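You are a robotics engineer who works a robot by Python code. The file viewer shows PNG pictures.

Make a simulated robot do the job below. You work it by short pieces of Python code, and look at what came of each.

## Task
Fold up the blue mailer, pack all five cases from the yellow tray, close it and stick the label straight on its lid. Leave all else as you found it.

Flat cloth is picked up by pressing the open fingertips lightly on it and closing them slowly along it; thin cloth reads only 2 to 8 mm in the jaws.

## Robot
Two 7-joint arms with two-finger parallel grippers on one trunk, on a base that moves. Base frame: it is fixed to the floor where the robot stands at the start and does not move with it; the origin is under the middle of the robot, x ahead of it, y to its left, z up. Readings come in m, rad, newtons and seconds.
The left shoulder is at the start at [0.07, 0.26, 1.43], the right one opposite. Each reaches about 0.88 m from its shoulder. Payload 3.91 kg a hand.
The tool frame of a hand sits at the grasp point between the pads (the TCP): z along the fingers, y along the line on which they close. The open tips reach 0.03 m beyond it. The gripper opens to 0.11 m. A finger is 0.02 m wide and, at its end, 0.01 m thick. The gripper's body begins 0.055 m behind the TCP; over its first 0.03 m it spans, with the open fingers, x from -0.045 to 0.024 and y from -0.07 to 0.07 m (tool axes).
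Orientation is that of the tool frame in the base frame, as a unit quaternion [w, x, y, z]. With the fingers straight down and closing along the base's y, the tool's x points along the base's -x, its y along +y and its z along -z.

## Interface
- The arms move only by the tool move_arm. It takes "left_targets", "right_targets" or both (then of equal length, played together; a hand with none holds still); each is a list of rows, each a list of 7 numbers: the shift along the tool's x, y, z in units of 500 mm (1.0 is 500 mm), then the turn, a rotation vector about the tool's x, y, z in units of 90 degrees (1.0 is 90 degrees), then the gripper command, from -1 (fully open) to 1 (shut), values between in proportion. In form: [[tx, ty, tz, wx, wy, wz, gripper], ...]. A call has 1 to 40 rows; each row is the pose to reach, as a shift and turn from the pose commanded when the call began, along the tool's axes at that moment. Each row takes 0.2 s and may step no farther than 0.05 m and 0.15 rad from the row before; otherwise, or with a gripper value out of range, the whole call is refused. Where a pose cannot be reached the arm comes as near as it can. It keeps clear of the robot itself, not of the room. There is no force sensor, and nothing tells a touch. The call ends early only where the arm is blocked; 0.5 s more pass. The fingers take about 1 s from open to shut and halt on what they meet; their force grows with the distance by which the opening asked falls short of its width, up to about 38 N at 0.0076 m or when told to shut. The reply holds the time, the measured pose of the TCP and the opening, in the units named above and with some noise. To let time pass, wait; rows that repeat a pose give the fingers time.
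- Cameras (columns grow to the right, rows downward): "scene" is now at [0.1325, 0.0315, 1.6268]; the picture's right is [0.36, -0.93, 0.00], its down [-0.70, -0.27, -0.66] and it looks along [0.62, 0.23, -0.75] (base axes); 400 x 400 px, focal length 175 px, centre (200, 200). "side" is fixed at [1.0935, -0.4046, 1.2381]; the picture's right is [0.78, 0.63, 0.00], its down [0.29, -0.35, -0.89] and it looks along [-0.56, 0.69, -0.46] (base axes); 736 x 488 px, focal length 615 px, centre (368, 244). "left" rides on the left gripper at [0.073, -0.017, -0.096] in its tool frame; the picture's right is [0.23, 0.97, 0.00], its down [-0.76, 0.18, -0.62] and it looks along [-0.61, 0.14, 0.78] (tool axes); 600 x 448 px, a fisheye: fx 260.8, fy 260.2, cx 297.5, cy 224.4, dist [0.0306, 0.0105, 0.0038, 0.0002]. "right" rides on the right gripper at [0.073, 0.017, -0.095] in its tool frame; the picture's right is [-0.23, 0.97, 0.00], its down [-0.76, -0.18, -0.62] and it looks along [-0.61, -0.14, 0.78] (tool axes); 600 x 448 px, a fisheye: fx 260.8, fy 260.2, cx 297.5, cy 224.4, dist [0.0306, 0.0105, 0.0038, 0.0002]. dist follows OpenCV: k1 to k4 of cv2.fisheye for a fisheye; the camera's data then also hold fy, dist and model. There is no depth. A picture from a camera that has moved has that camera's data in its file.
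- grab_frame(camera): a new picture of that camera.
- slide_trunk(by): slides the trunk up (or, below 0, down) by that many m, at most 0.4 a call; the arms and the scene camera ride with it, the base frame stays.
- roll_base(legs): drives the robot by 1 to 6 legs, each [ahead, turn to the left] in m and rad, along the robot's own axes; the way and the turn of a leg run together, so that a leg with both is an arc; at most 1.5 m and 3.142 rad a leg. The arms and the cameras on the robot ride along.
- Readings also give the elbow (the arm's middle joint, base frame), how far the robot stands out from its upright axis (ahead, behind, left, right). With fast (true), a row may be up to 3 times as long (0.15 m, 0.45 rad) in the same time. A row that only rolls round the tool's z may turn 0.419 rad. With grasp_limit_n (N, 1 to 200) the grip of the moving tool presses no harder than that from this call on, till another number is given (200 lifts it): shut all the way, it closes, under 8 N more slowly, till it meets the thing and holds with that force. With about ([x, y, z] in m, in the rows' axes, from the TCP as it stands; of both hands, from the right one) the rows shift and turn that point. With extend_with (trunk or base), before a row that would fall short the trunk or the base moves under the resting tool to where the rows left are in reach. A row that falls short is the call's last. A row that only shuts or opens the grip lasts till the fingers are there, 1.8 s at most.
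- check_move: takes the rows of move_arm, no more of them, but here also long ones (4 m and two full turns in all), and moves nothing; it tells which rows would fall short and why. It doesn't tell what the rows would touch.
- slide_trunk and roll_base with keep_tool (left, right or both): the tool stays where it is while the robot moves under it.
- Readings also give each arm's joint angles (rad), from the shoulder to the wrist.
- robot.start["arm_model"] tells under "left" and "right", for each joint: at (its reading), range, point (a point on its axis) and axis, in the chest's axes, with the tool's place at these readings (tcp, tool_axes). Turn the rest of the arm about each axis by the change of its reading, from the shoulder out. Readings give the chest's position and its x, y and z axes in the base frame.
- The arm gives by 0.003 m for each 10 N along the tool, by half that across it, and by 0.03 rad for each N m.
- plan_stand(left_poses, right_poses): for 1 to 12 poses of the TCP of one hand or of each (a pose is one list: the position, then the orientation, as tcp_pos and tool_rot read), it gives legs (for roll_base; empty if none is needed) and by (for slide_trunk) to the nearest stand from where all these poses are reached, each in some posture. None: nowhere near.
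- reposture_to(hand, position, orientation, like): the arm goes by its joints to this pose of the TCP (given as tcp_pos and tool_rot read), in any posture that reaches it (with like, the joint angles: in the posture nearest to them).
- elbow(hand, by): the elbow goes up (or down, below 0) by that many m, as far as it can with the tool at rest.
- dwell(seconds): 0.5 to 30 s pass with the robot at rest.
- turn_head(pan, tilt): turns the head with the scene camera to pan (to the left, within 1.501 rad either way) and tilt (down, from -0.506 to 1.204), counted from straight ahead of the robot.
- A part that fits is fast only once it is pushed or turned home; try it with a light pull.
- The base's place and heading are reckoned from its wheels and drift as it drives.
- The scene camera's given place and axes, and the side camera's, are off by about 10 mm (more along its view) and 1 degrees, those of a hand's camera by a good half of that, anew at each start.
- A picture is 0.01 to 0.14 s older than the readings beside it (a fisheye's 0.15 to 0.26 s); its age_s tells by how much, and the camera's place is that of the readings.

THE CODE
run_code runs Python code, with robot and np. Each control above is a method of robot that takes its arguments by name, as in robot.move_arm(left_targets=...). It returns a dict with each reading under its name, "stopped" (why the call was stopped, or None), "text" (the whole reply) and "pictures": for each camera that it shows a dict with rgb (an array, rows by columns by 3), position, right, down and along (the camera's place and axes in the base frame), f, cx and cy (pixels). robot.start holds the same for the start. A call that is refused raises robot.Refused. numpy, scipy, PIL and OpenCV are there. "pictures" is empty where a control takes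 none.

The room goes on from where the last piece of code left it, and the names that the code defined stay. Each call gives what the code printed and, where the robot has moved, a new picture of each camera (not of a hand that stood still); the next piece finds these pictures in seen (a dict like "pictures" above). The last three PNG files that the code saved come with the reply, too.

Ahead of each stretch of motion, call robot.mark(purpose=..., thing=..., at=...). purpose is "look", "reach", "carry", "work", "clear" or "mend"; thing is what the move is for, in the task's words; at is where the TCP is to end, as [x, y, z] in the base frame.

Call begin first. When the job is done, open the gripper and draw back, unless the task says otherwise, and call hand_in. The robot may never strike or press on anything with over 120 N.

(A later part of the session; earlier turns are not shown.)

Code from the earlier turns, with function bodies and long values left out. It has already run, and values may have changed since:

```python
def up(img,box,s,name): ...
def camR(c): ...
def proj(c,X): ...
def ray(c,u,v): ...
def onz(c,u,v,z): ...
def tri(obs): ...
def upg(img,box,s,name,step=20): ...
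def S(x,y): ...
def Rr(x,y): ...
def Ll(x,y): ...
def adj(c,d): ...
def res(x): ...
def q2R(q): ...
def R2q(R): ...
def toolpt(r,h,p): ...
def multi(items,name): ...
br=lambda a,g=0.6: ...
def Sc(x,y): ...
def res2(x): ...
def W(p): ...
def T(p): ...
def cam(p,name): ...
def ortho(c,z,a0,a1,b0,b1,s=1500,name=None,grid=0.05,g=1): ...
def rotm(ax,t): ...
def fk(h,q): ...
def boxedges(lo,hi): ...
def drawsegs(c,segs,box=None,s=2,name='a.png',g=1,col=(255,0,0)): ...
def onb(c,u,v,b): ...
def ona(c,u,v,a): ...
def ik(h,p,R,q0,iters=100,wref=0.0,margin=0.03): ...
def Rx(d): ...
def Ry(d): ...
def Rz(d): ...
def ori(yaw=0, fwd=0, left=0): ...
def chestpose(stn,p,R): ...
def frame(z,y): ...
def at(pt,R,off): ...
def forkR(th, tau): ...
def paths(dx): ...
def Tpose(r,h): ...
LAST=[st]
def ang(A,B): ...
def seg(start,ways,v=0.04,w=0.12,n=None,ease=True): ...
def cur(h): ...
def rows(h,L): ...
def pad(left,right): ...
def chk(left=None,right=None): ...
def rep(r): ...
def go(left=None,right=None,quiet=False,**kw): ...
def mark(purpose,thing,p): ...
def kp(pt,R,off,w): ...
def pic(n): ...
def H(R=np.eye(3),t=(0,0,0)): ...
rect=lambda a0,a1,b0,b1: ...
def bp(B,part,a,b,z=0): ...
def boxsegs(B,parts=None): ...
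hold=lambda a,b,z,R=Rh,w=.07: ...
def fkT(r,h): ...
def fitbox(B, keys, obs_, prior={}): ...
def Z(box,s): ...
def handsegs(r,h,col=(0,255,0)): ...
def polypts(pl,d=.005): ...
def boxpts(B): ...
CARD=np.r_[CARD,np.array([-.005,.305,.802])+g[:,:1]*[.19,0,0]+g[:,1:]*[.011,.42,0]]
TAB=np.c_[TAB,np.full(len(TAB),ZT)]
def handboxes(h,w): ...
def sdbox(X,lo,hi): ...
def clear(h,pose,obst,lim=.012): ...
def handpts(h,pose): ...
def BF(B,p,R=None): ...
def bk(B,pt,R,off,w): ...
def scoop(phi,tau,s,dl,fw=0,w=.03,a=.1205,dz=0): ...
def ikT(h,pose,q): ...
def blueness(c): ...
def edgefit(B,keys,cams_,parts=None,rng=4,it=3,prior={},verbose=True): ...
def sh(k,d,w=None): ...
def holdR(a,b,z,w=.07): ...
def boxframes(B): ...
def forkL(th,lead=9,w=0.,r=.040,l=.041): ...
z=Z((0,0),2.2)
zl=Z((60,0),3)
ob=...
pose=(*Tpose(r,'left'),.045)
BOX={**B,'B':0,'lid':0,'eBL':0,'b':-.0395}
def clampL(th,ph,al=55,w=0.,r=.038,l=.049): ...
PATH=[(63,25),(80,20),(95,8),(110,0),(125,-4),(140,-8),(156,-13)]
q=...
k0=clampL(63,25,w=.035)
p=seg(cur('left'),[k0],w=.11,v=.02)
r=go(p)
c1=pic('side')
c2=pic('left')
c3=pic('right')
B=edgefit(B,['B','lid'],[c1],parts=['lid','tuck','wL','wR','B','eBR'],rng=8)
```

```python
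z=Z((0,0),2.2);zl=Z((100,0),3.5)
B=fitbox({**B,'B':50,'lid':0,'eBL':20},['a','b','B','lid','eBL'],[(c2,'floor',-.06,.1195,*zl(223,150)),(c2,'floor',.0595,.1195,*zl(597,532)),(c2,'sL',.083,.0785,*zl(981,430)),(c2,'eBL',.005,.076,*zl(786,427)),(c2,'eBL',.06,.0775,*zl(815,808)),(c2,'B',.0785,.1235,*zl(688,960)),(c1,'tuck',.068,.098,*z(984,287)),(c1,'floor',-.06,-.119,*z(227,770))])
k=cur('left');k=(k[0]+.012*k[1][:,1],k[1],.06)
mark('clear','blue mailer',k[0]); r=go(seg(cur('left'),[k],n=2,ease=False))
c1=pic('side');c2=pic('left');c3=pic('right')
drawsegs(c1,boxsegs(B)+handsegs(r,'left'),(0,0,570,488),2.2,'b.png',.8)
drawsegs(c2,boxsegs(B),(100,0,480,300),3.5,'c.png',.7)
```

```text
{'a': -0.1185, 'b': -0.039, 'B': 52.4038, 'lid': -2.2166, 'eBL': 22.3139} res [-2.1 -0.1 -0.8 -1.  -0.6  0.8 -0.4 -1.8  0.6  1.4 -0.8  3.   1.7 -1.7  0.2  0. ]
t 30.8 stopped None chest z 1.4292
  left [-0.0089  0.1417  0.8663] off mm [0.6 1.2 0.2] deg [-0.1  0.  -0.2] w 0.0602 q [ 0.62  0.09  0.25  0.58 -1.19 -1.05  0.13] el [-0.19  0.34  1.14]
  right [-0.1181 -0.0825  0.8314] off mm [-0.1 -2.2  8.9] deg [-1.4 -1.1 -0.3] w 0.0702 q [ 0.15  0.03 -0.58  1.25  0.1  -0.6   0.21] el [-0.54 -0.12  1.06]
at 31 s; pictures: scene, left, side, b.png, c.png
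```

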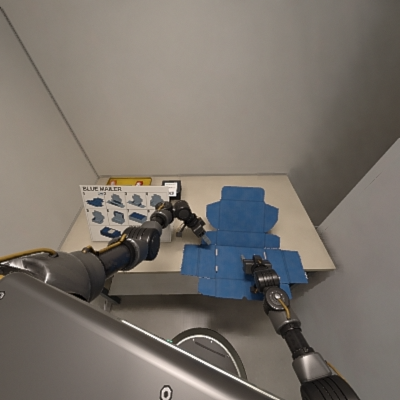

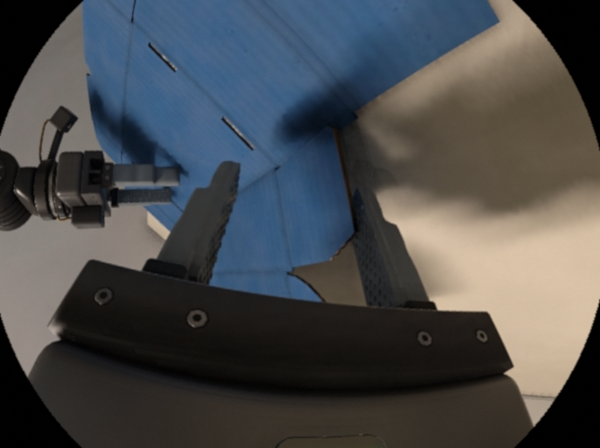

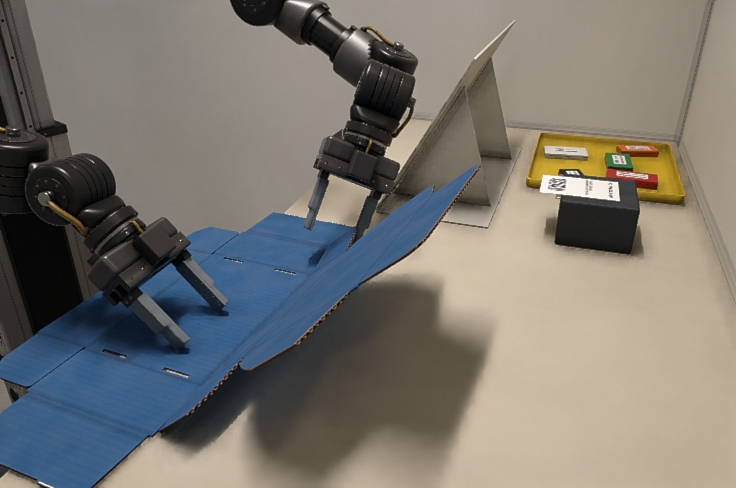

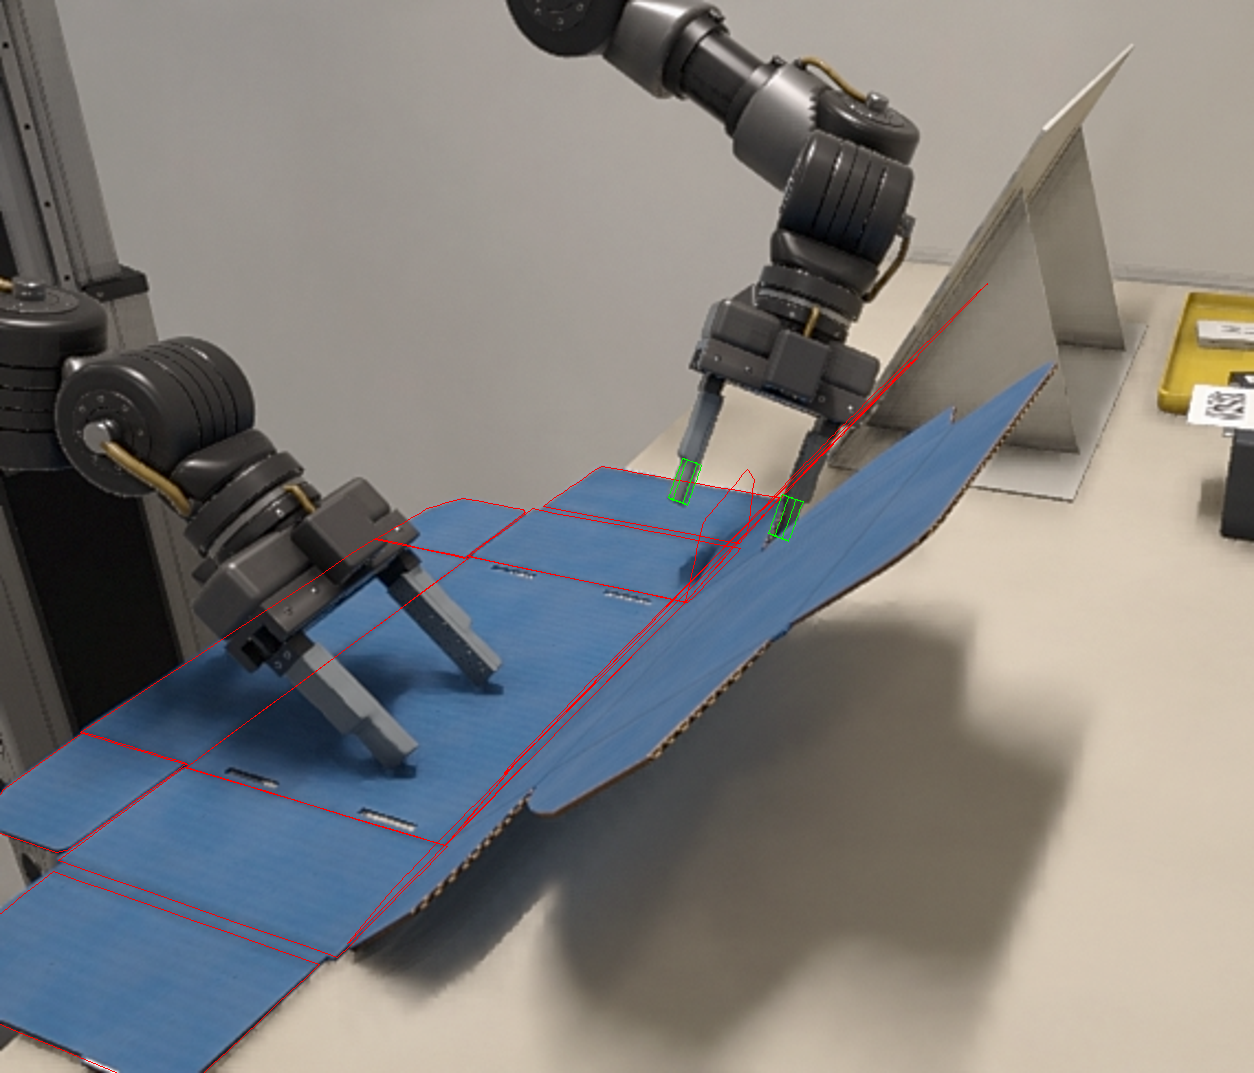

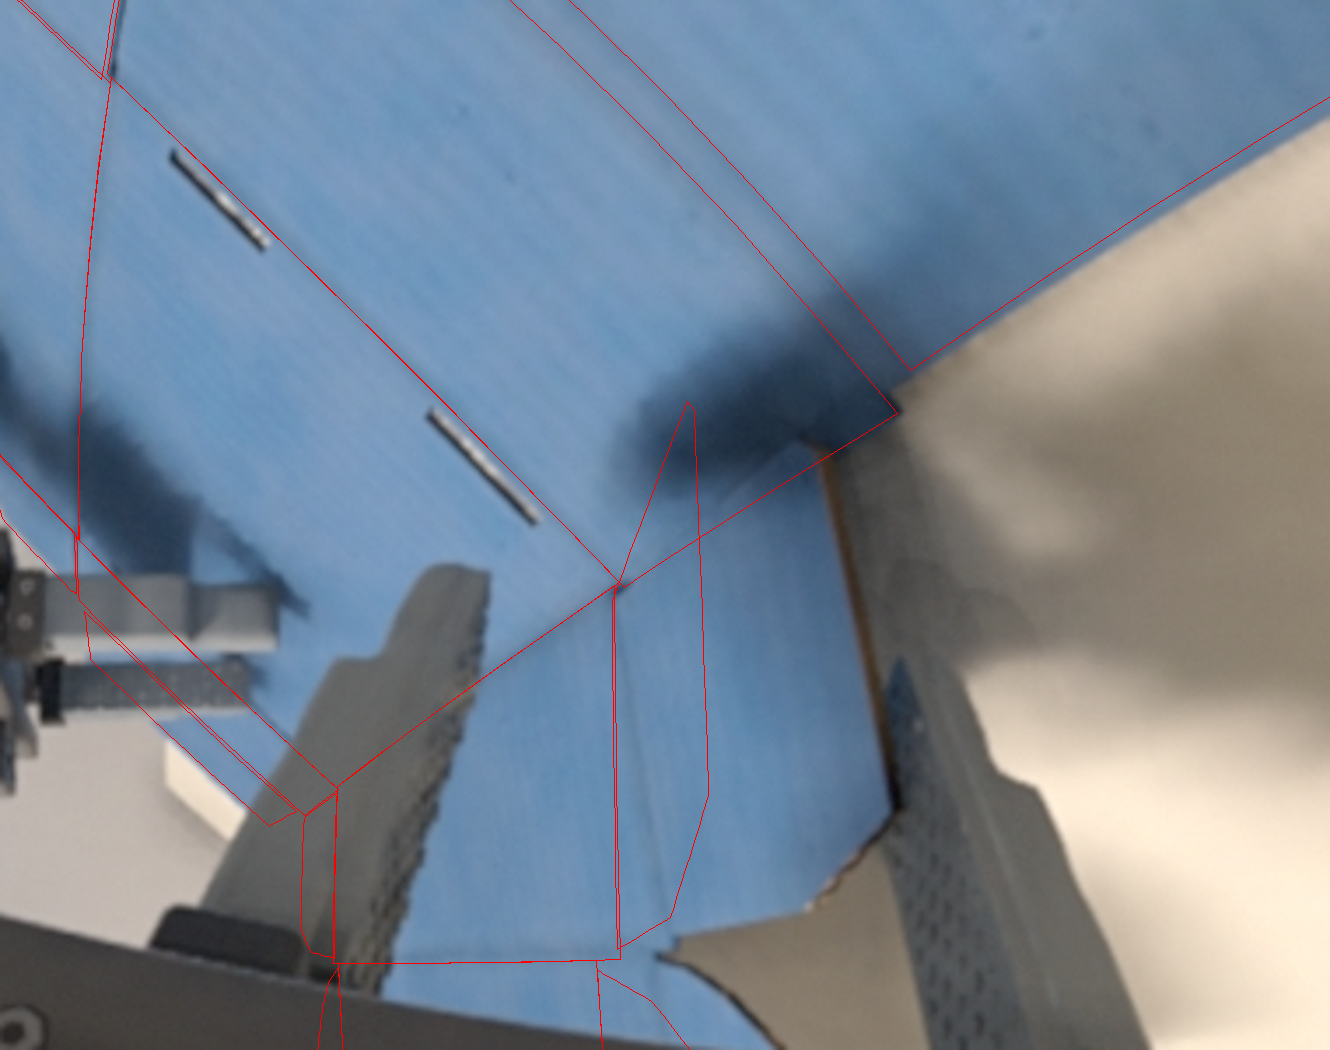

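```python
B=fitbox({**B,'B':40,'eBL':12},['a','b','B','lid','eBL'],[(c2,'floor',-.06,.1195,*zl(172,154)),(c2,'floor',.0595,.1195,*zl(538,523)),(c2,'sL',.083,.0785,*zl(903,410)),(c2,'eBL',.005,.076,*zl(815,450)),(c2,'eBL',.06,.0775,*zl(892,812)),(c2,'B',.0785,.1235,*zl(675,952)),(c1,'tuck',.068,.098,*z(1054,367)),(c1,'wL',.128,.069,*z(952,408)),(c1,'floor',-.06,-.119,*z(227,770))])
BOX={**BOX,'a':-.1187,'b':-.0393,'yaw':-4.6}
PATH=[(63,25,55,.038,.049),(78,42,55,.038,.049),(87,70,55,.038,.049),(90,95,55,.038,.049),(90,104,65,.021,.053),(90,112,75,.004,.056)]
def cl(x,w=0.): return clampL(x[0],x[1],x[2],w,x[3],x[4])
q=np.array(LAST[0]['left_joint angles']);RH=handpts('right',cur('right'))
for x in PATH:
    k=cl(x);q,e=ikT('left',k,q);Bq={**BOX,'B':x[0],'eBL':x[1]};oo=boxpts(Bq);ear=oo.pop('eBL')
    print(x,'%.3f'%e,np.round(q,2),clear('left',k,{**oo,'tab':TAB},.012),clear('left',k,{'card':CARD,'R':RH},.04),[s for s in clear('left',k,{'ear':ear}) if 'body' in s or 'motor' in s])
p0=seg(cur('left'),[cl(PATH[0],0.)],n=4,ease=False)
p1=seg(cl(PATH[0]),[cl(x) for x in PATH[1:4]],w=.12,v=.02); p2=seg(cl(PATH[3]),[cl(x) for x in PATH[4:]],w=.1,v=.012)
print(len(p1),len(p2)); chk(p0+p1+p2)
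```

```text
{'a': -0.1182, 'b': -0.0393, 'B': 43.3278, 'lid': -3.2553, 'eBL': 8.9919} res [-1.8 -0.  -0.8 -0.5 -1.6  1.7 -0.7 -2.5  1.1  1.1 -0.6  0.7  2.  -1.3  2.5 -2.1  0.2  0.2]
(63, 25, 55, 0.038, 0.049) 0.000 [ 0.6   0.07  0.26  0.65 -1.25 -1.08  0.21] [] [] []
(78, 42, 55, 0.038, 0.049) 0.000 [ 0.21 -0.01  0.08  1.38 -0.9  -1.11  0.32] [] [] []
(87, 70, 55, 0.038, 0.049) 0.000 [ 0.12  0.13 -0.65  1.55  0.27 -1.08  0.36] [] [] []
(90, 95, 55, 0.038, 0.049) 0.000 [ 0.25 -0.04 -0.94  1.28  1.02 -1.08  0.33] [] [] []
(90, 104, 65, 0.021, 0.053) 0.000 [ 0.3  -0.14 -0.79  1.14  0.95 -1.19  0.4 ] [] ['R:body 28', 'R:body2 31', 'R:neck 40', 'R:wrist 19', 'R:cam 30'] []
(90, 112, 75, 0.004, 0.056) 0.000 [ 0.35 -0.23 -0.57  0.99  0.83 -1.23  0.48] ['floor:f+ 3', 'floor:f- 3', 'tab:f+ 5', 'tab:f- 5'] ['R:body 32', 'R:body2 31', 'R:neck 35', 'R:wrist 15', 'R:cam 12'] []
13 6
check: every row is in reach
at 31 s; pictures: scene, side
```

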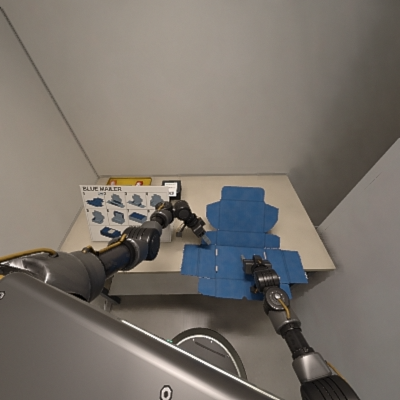

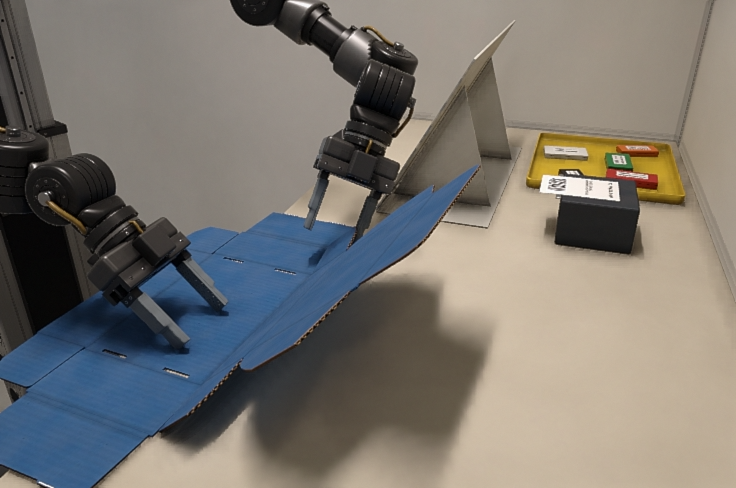

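```python
mark('reach','blue mailer',p0[-1][0]); p0=[(k[0],k[1],w) for k,w in zip(p0,(.035,.015,0,0))]
r=go(p0,grasp_limit_n=12)
mark('work','blue mailer',p1[-1][0]); r=go(p1)
c1=pic('side');c2=pic('left');c3=pic('right')
B={**BOX,'B':90,'eBL':95}
drawsegs(c1,boxsegs(B)+handsegs(r,'left'),(0,0,570,488),2.2,'b.png',.8)
drawsegs(c2,boxsegs(B),(100,0,480,300),3.5,'c.png',.7)
drawsegs(c3,boxsegs(B)+handsegs(r,'left'),(350,100,600,320),5,'a.png',.7)
```

```text
t 32.3 stopped None chest z 1.4292
  left [-0.0182  0.1378  0.8711] off mm [-0.1  1.4  0.1] deg [-0.1 -0.2 -0.1] w 0.0425 q [ 0.59  0.08  0.26  0.65 -1.25 -1.08  0.21] el [-0.2   0.34  1.13]
  right [-0.1181 -0.0824  0.8314] off mm [-0.  -2.1  8.9] deg [-1.4 -1.1 -0.3] w 0.0701 q [ 0.15  0.03 -0.58  1.25  0.1  -0.6   0.21] el [-0.54 -0.12  1.06]
t 35.9 stopped None chest z 1.4295
  left [-0.0952  0.0774  0.8662] off mm [-1.4  0.1  0.4] deg [ 0.4 -0.1 -0.1] w 0.0029 q [ 0.25 -0.04 -0.95  1.28  1.02 -1.08  0.32] el [-0.34  0.31  1.07]
  right [-0.118  -0.0825  0.8315] off mm [ 0.  -2.1  9. ] deg [-1.2 -1.  -0.4] w 0.0704 q [ 0.15  0.03 -0.58  1.25  0.1  -0.6   0.21] el [-0.54 -0.12  1.06]
at 36 s; pictures: scene, left, side, b.png, c.png, a.png
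```

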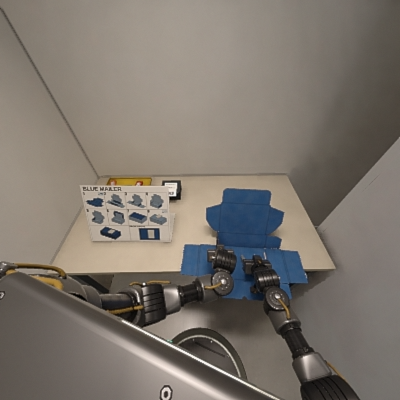

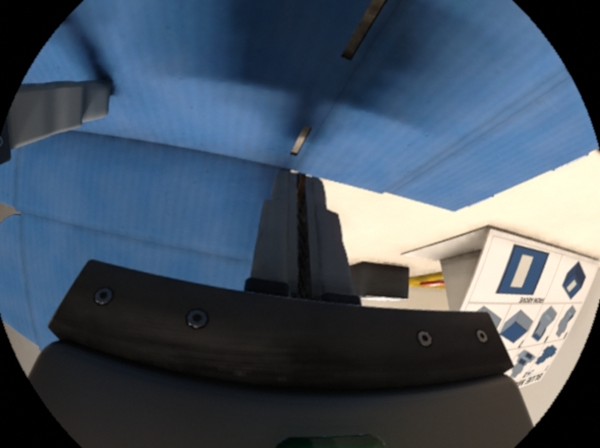

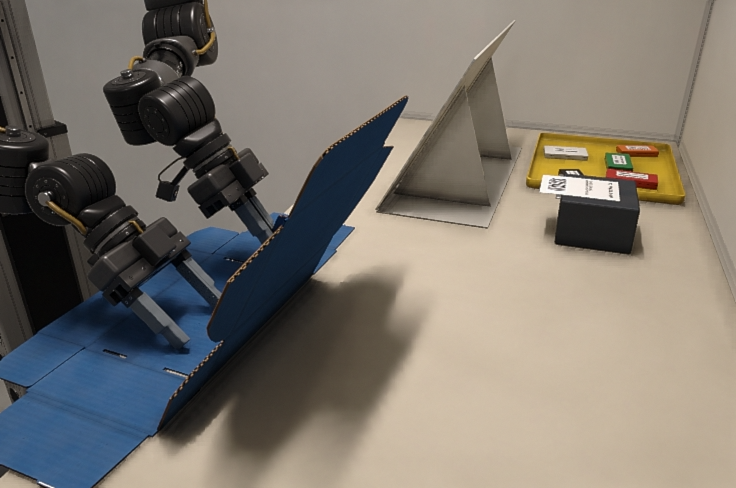

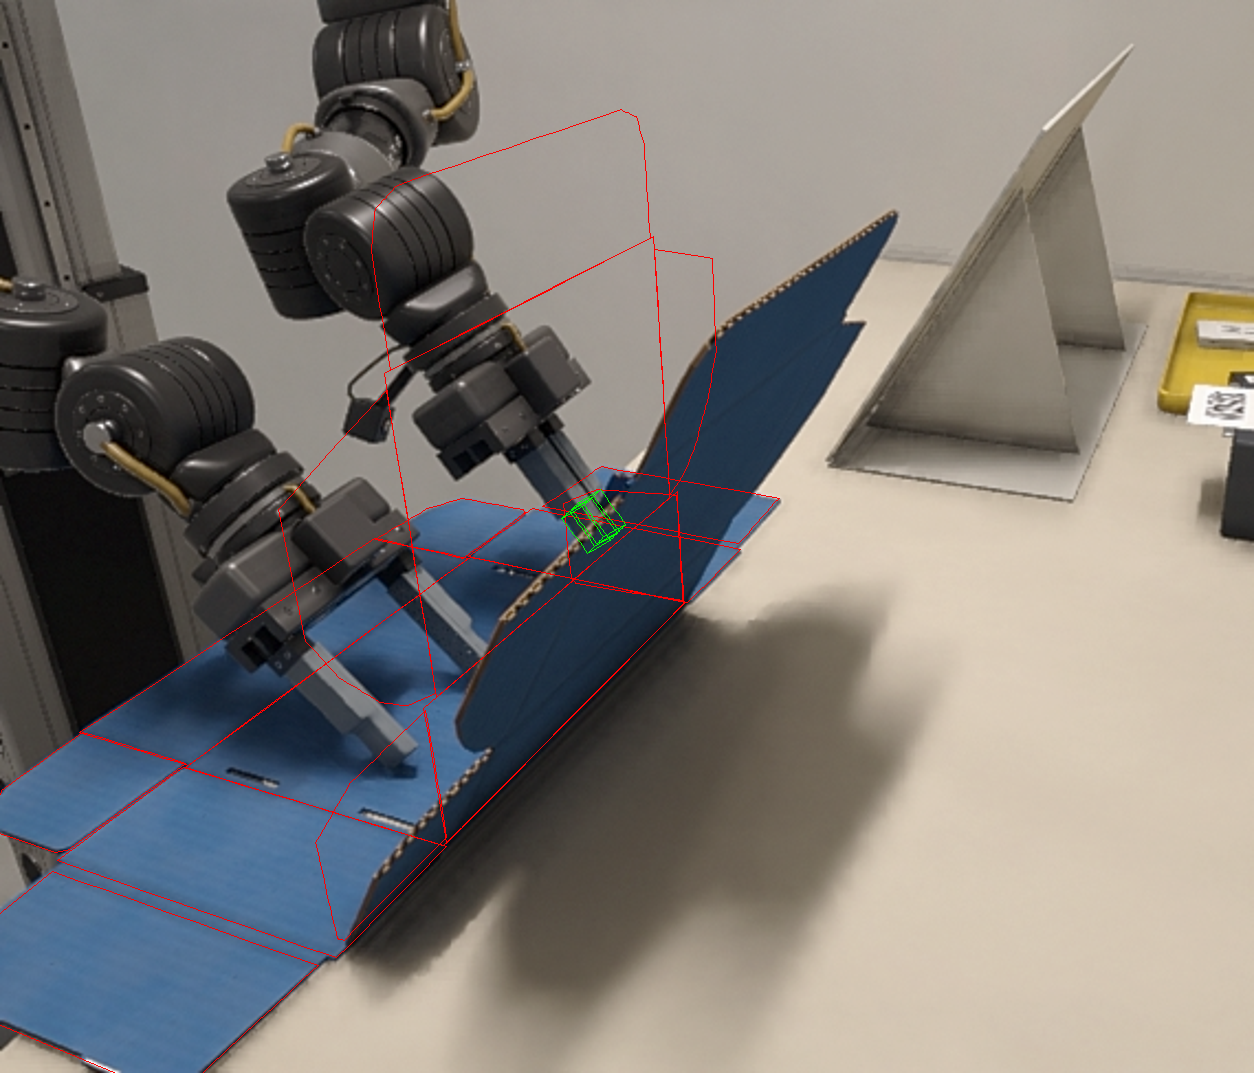

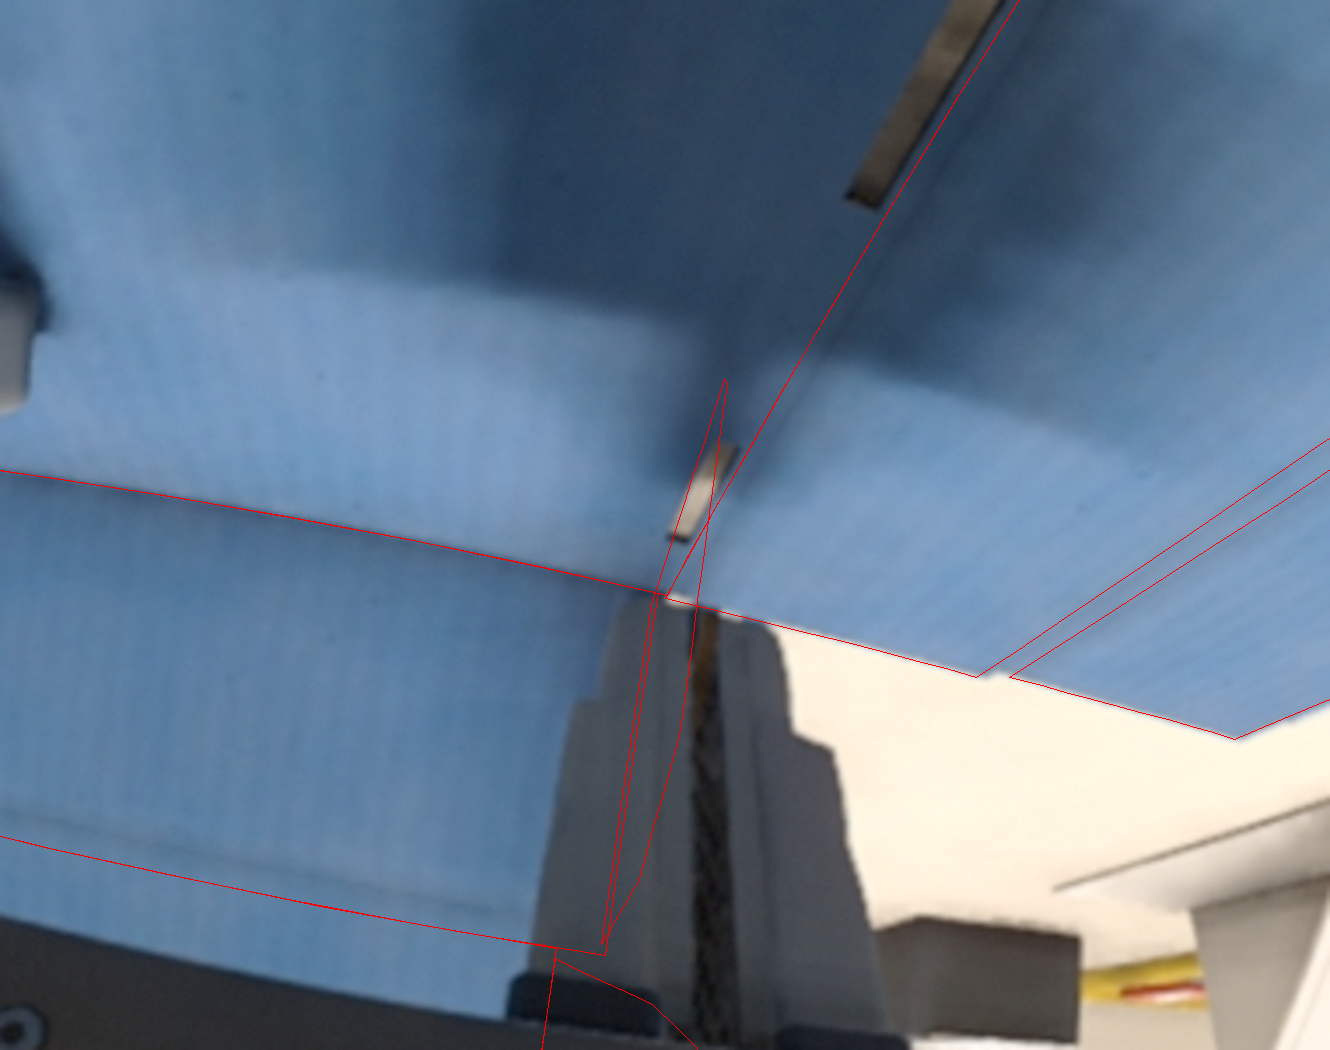

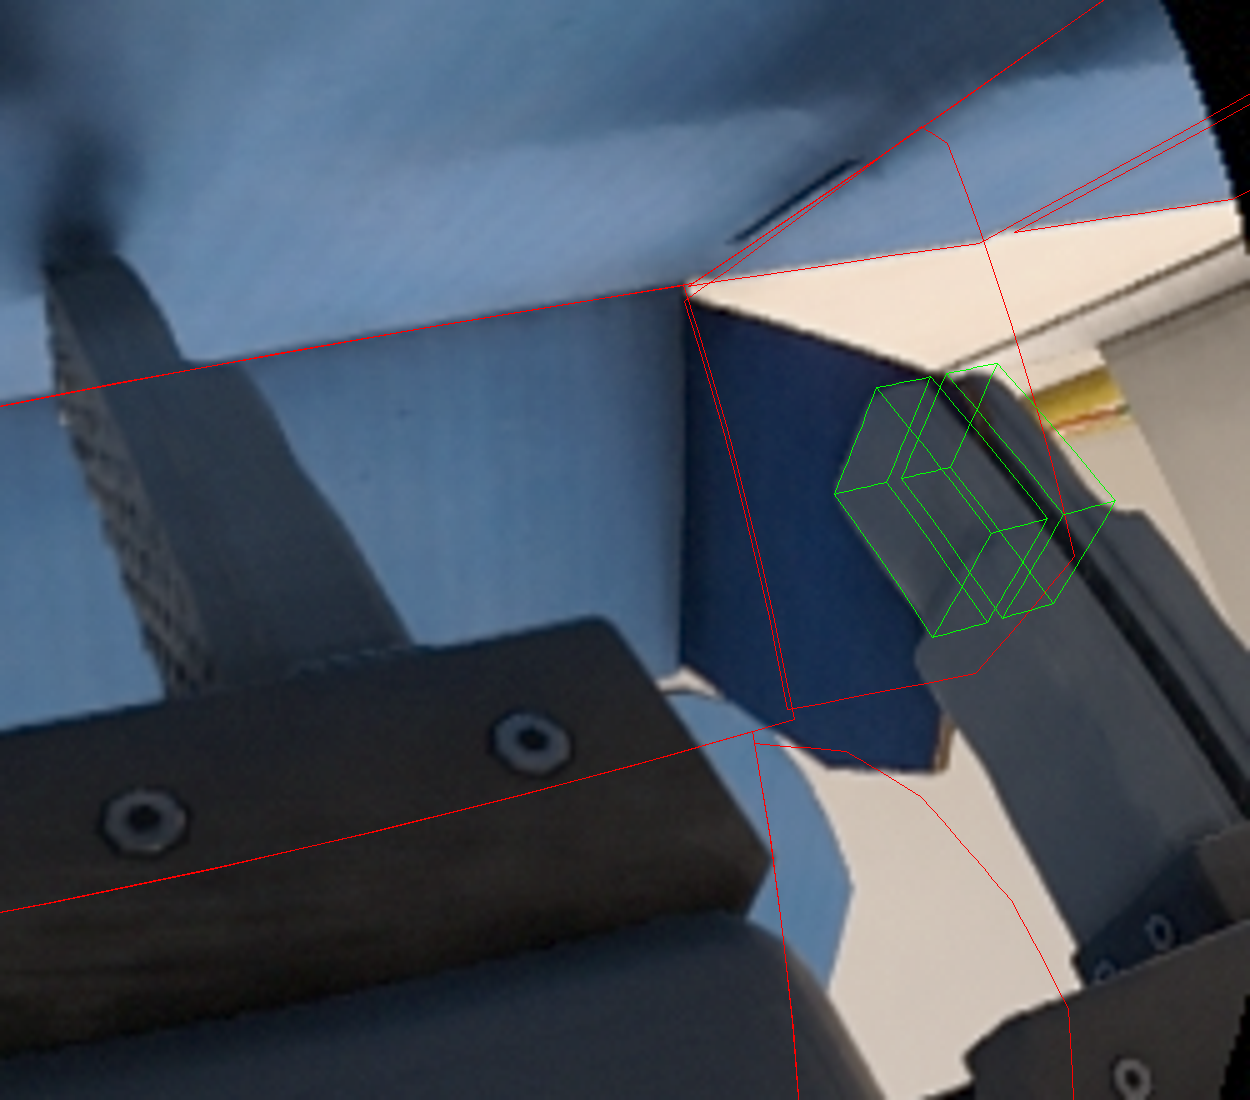

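```python
B={**BOX,'B':63,'eBL':94,'lid':-2.6}
pL,RL=Tpose(r,'left');M=boxframes(B)['eBL'];print('tip in ear frame',np.linalg.solve(M,np.r_[pL+.03*RL[:,2],1]),M[:3,:3].T@RL)
PATH=[(72,98,40,.009,.057),(82,103,57,.006,.057),(90,108,75,.0055,.057)]
p=seg(cur('left'),[cl(x) for x in PATH],w=.08,v=.009)
print(len(p),[clear('left',k,{'R':RH,'tab':TAB},.012) for k in p])
mark('work','blue mailer',p[-1][0]); r=go(p)
c1=pic('side');c2=pic('left');c3=pic('right')
B={**BOX,'B':90,'eBL':108}
drawsegs(c1,boxsegs(B)+handsegs(r,'left'),(0,0,570,488),2.2,'b.png',.8)
drawsegs(c3,boxsegs(B)+handsegs(r,'left'),(350,80,600,320),5,'a.png',.7)
```

```text
tip in ear frame [ 0.0114  0.0623 -0.0017  1.    ] [[-0.8828 -0.0328 -0.4686]
 [ 0.4685  0.0088 -0.8834]
 [ 0.0331 -0.9994  0.0076]]
7 [[], [], [], ['tab:f- 12'], ['tab:f+ 9', 'tab:f- 9'], ['tab:f+ 7', 'tab:f- 7'], ['tab:f+ 7', 'tab:f- 7']]
t 38.0 stopped None chest z 1.4298
  left [-0.0955  0.0617  0.839 ] off mm [-4.5 -1.   1.3] deg [ 1.  -0.1 -0.4] w 0.0036 q [ 0.34 -0.13 -0.7   1.09  0.64 -1.33  0.67] el [-0.33  0.27  1.08]
  right [-0.1175 -0.0823  0.8316] off mm [ 0.5 -2.   9.1] deg [-1.1 -1.3 -0.1] w 0.0702 q [ 0.15  0.03 -0.57  1.25  0.09 -0.59  0.22] el [-0.54 -0.12  1.06]
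at 38 s; pictures: scene, left, side, b.png, a.png
```

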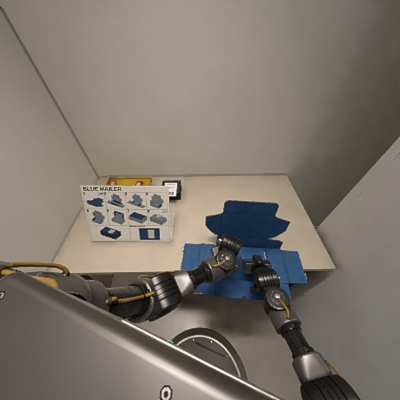

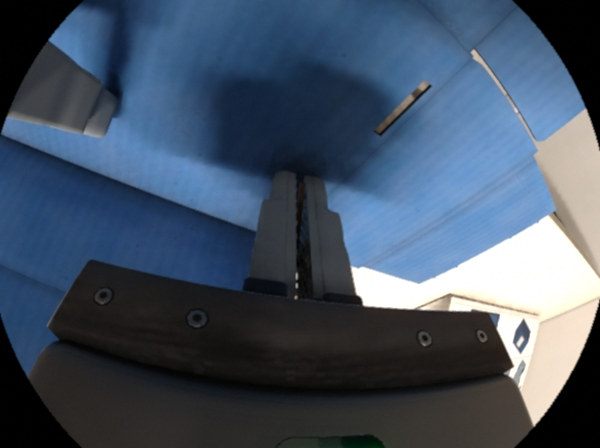

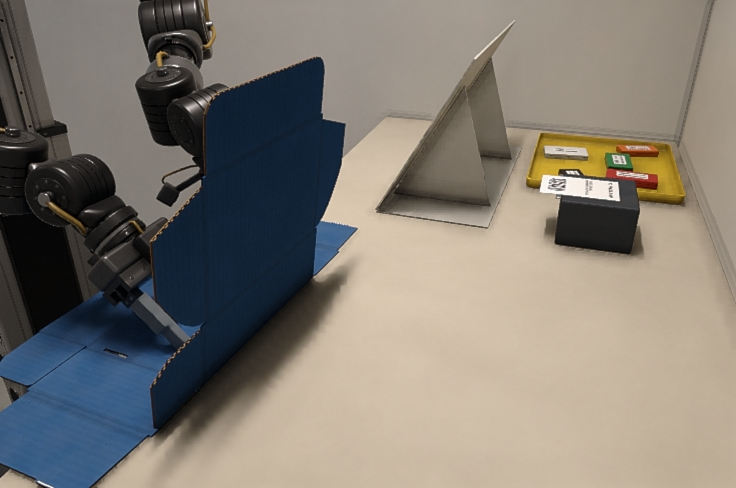

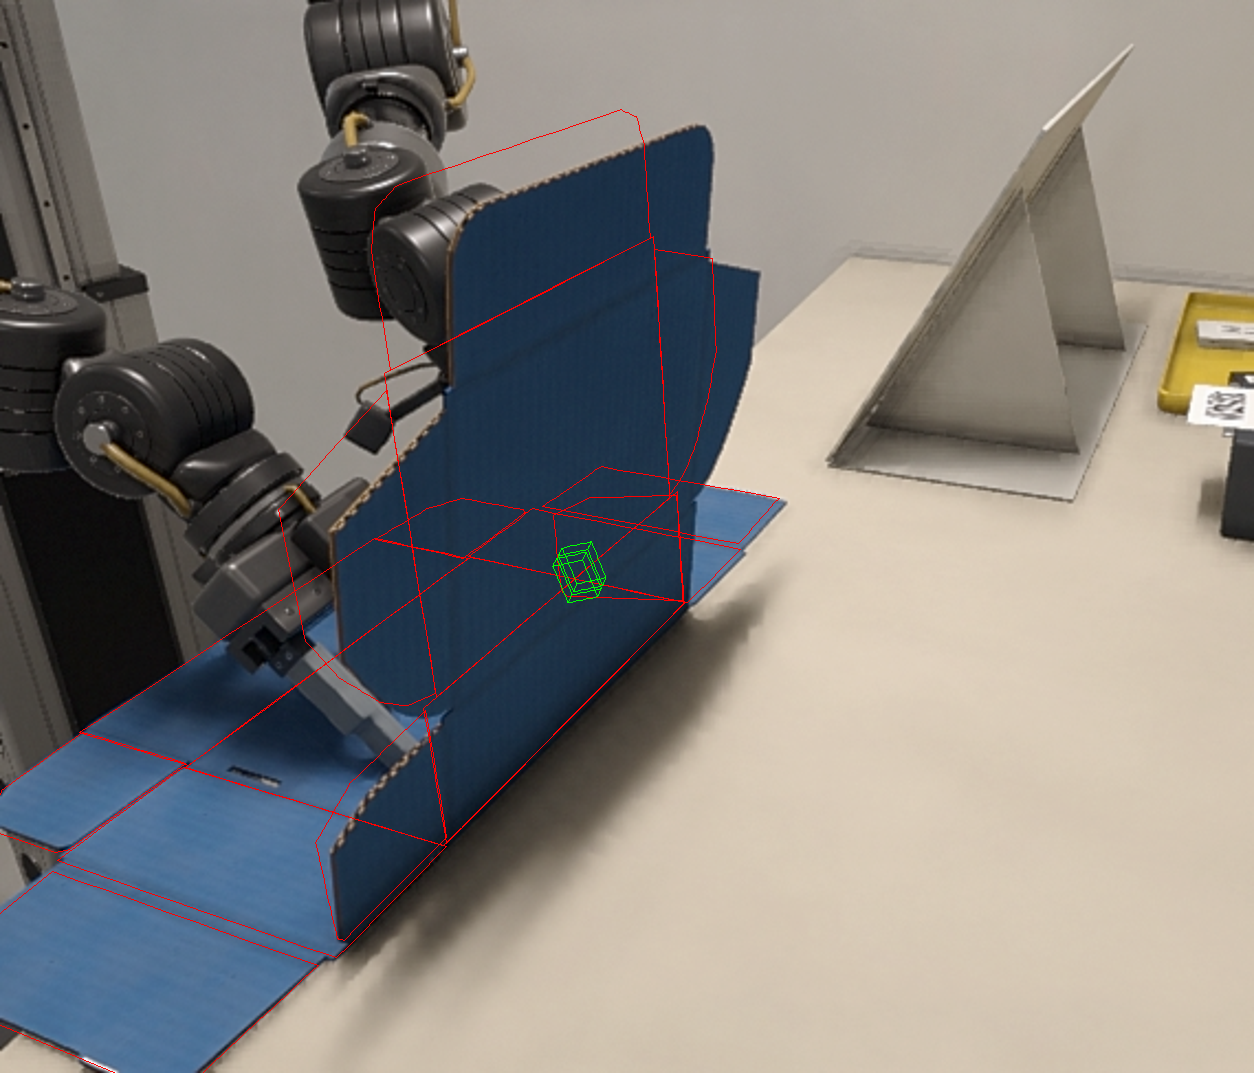

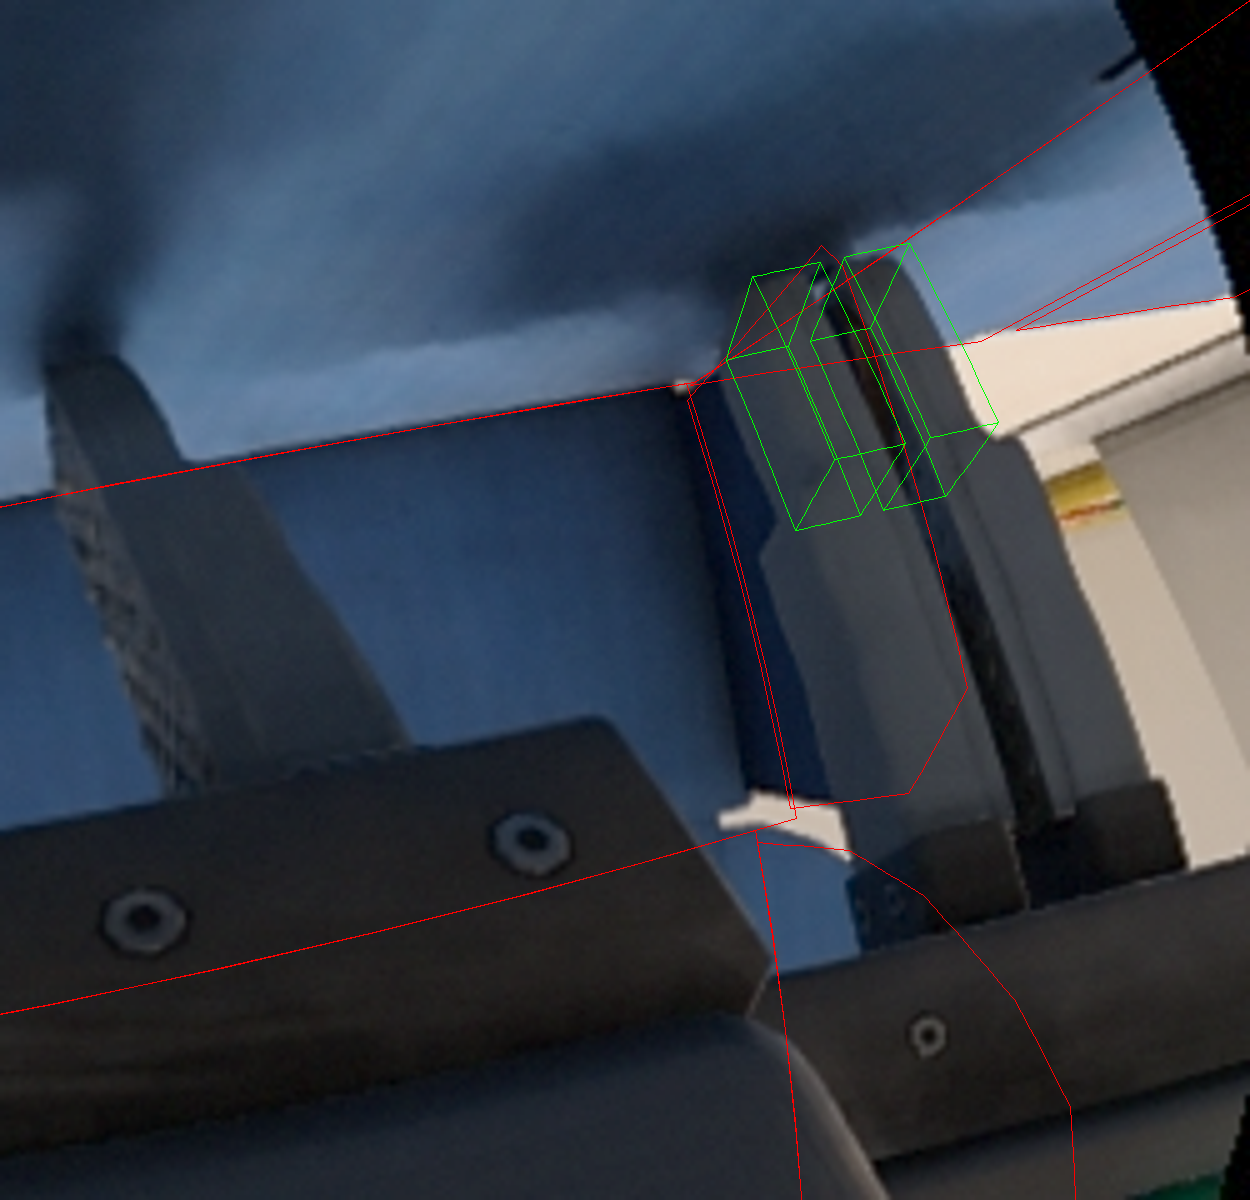

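```python
k=sh(cur('left'),[-.003,0,-.0095])
mark('work','blue mailer',k[0]); r=go(seg(cur('left'),[k],n=3,ease=False))
c1=pic('side');c2=pic('left');c3=pic('right')
def flatB(B): return {**B,'B':0,'lid':0,'eBL':0}
B=edgefit({**BOX,'B':86,'lid':-2,'eBL':108},['a','b','yaw','B','lid'],[c1,c2],rng=7,it=4)
drawsegs(c1,boxsegs(B)+handsegs(r,'left'),(0,0,570,488),2.2,'b.png',.8)
drawsegs(c2,boxsegs(B),(0,0,600,330),2.3,'c.png',.7)
drawsegs(c3,boxsegs(B)+handsegs(r,'left'),(350,80,600,320),5,'a.png',.7)
```

```text
t 38.9 stopped None chest z 1.4307
  left [-0.0947  0.0609  0.8333] off mm [-0.7 -1.8  5.1] deg [ 0.5 -0.4 -0.3] w 0.0032 q [ 0.34 -0.12 -0.71  1.09  0.54 -1.32  0.78] el [-0.32  0.28  1.08]
  right [-0.1175 -0.0822  0.8315] off mm [ 0.6 -1.9  9. ] deg [-1.2 -1.3  0. ] w 0.0702 q [ 0.15  0.03 -0.57  1.24  0.09 -0.58  0.22] el [-0.54 -0.12  1.06]
{'a': -0.1165, 'b': -0.0384, 'yaw': -5.5866, 'B': 89.1847, 'lid': -4.7107} n 306 med 0.38
at 39 s; pictures: scene, left, side, b.png, c.png, a.png
```

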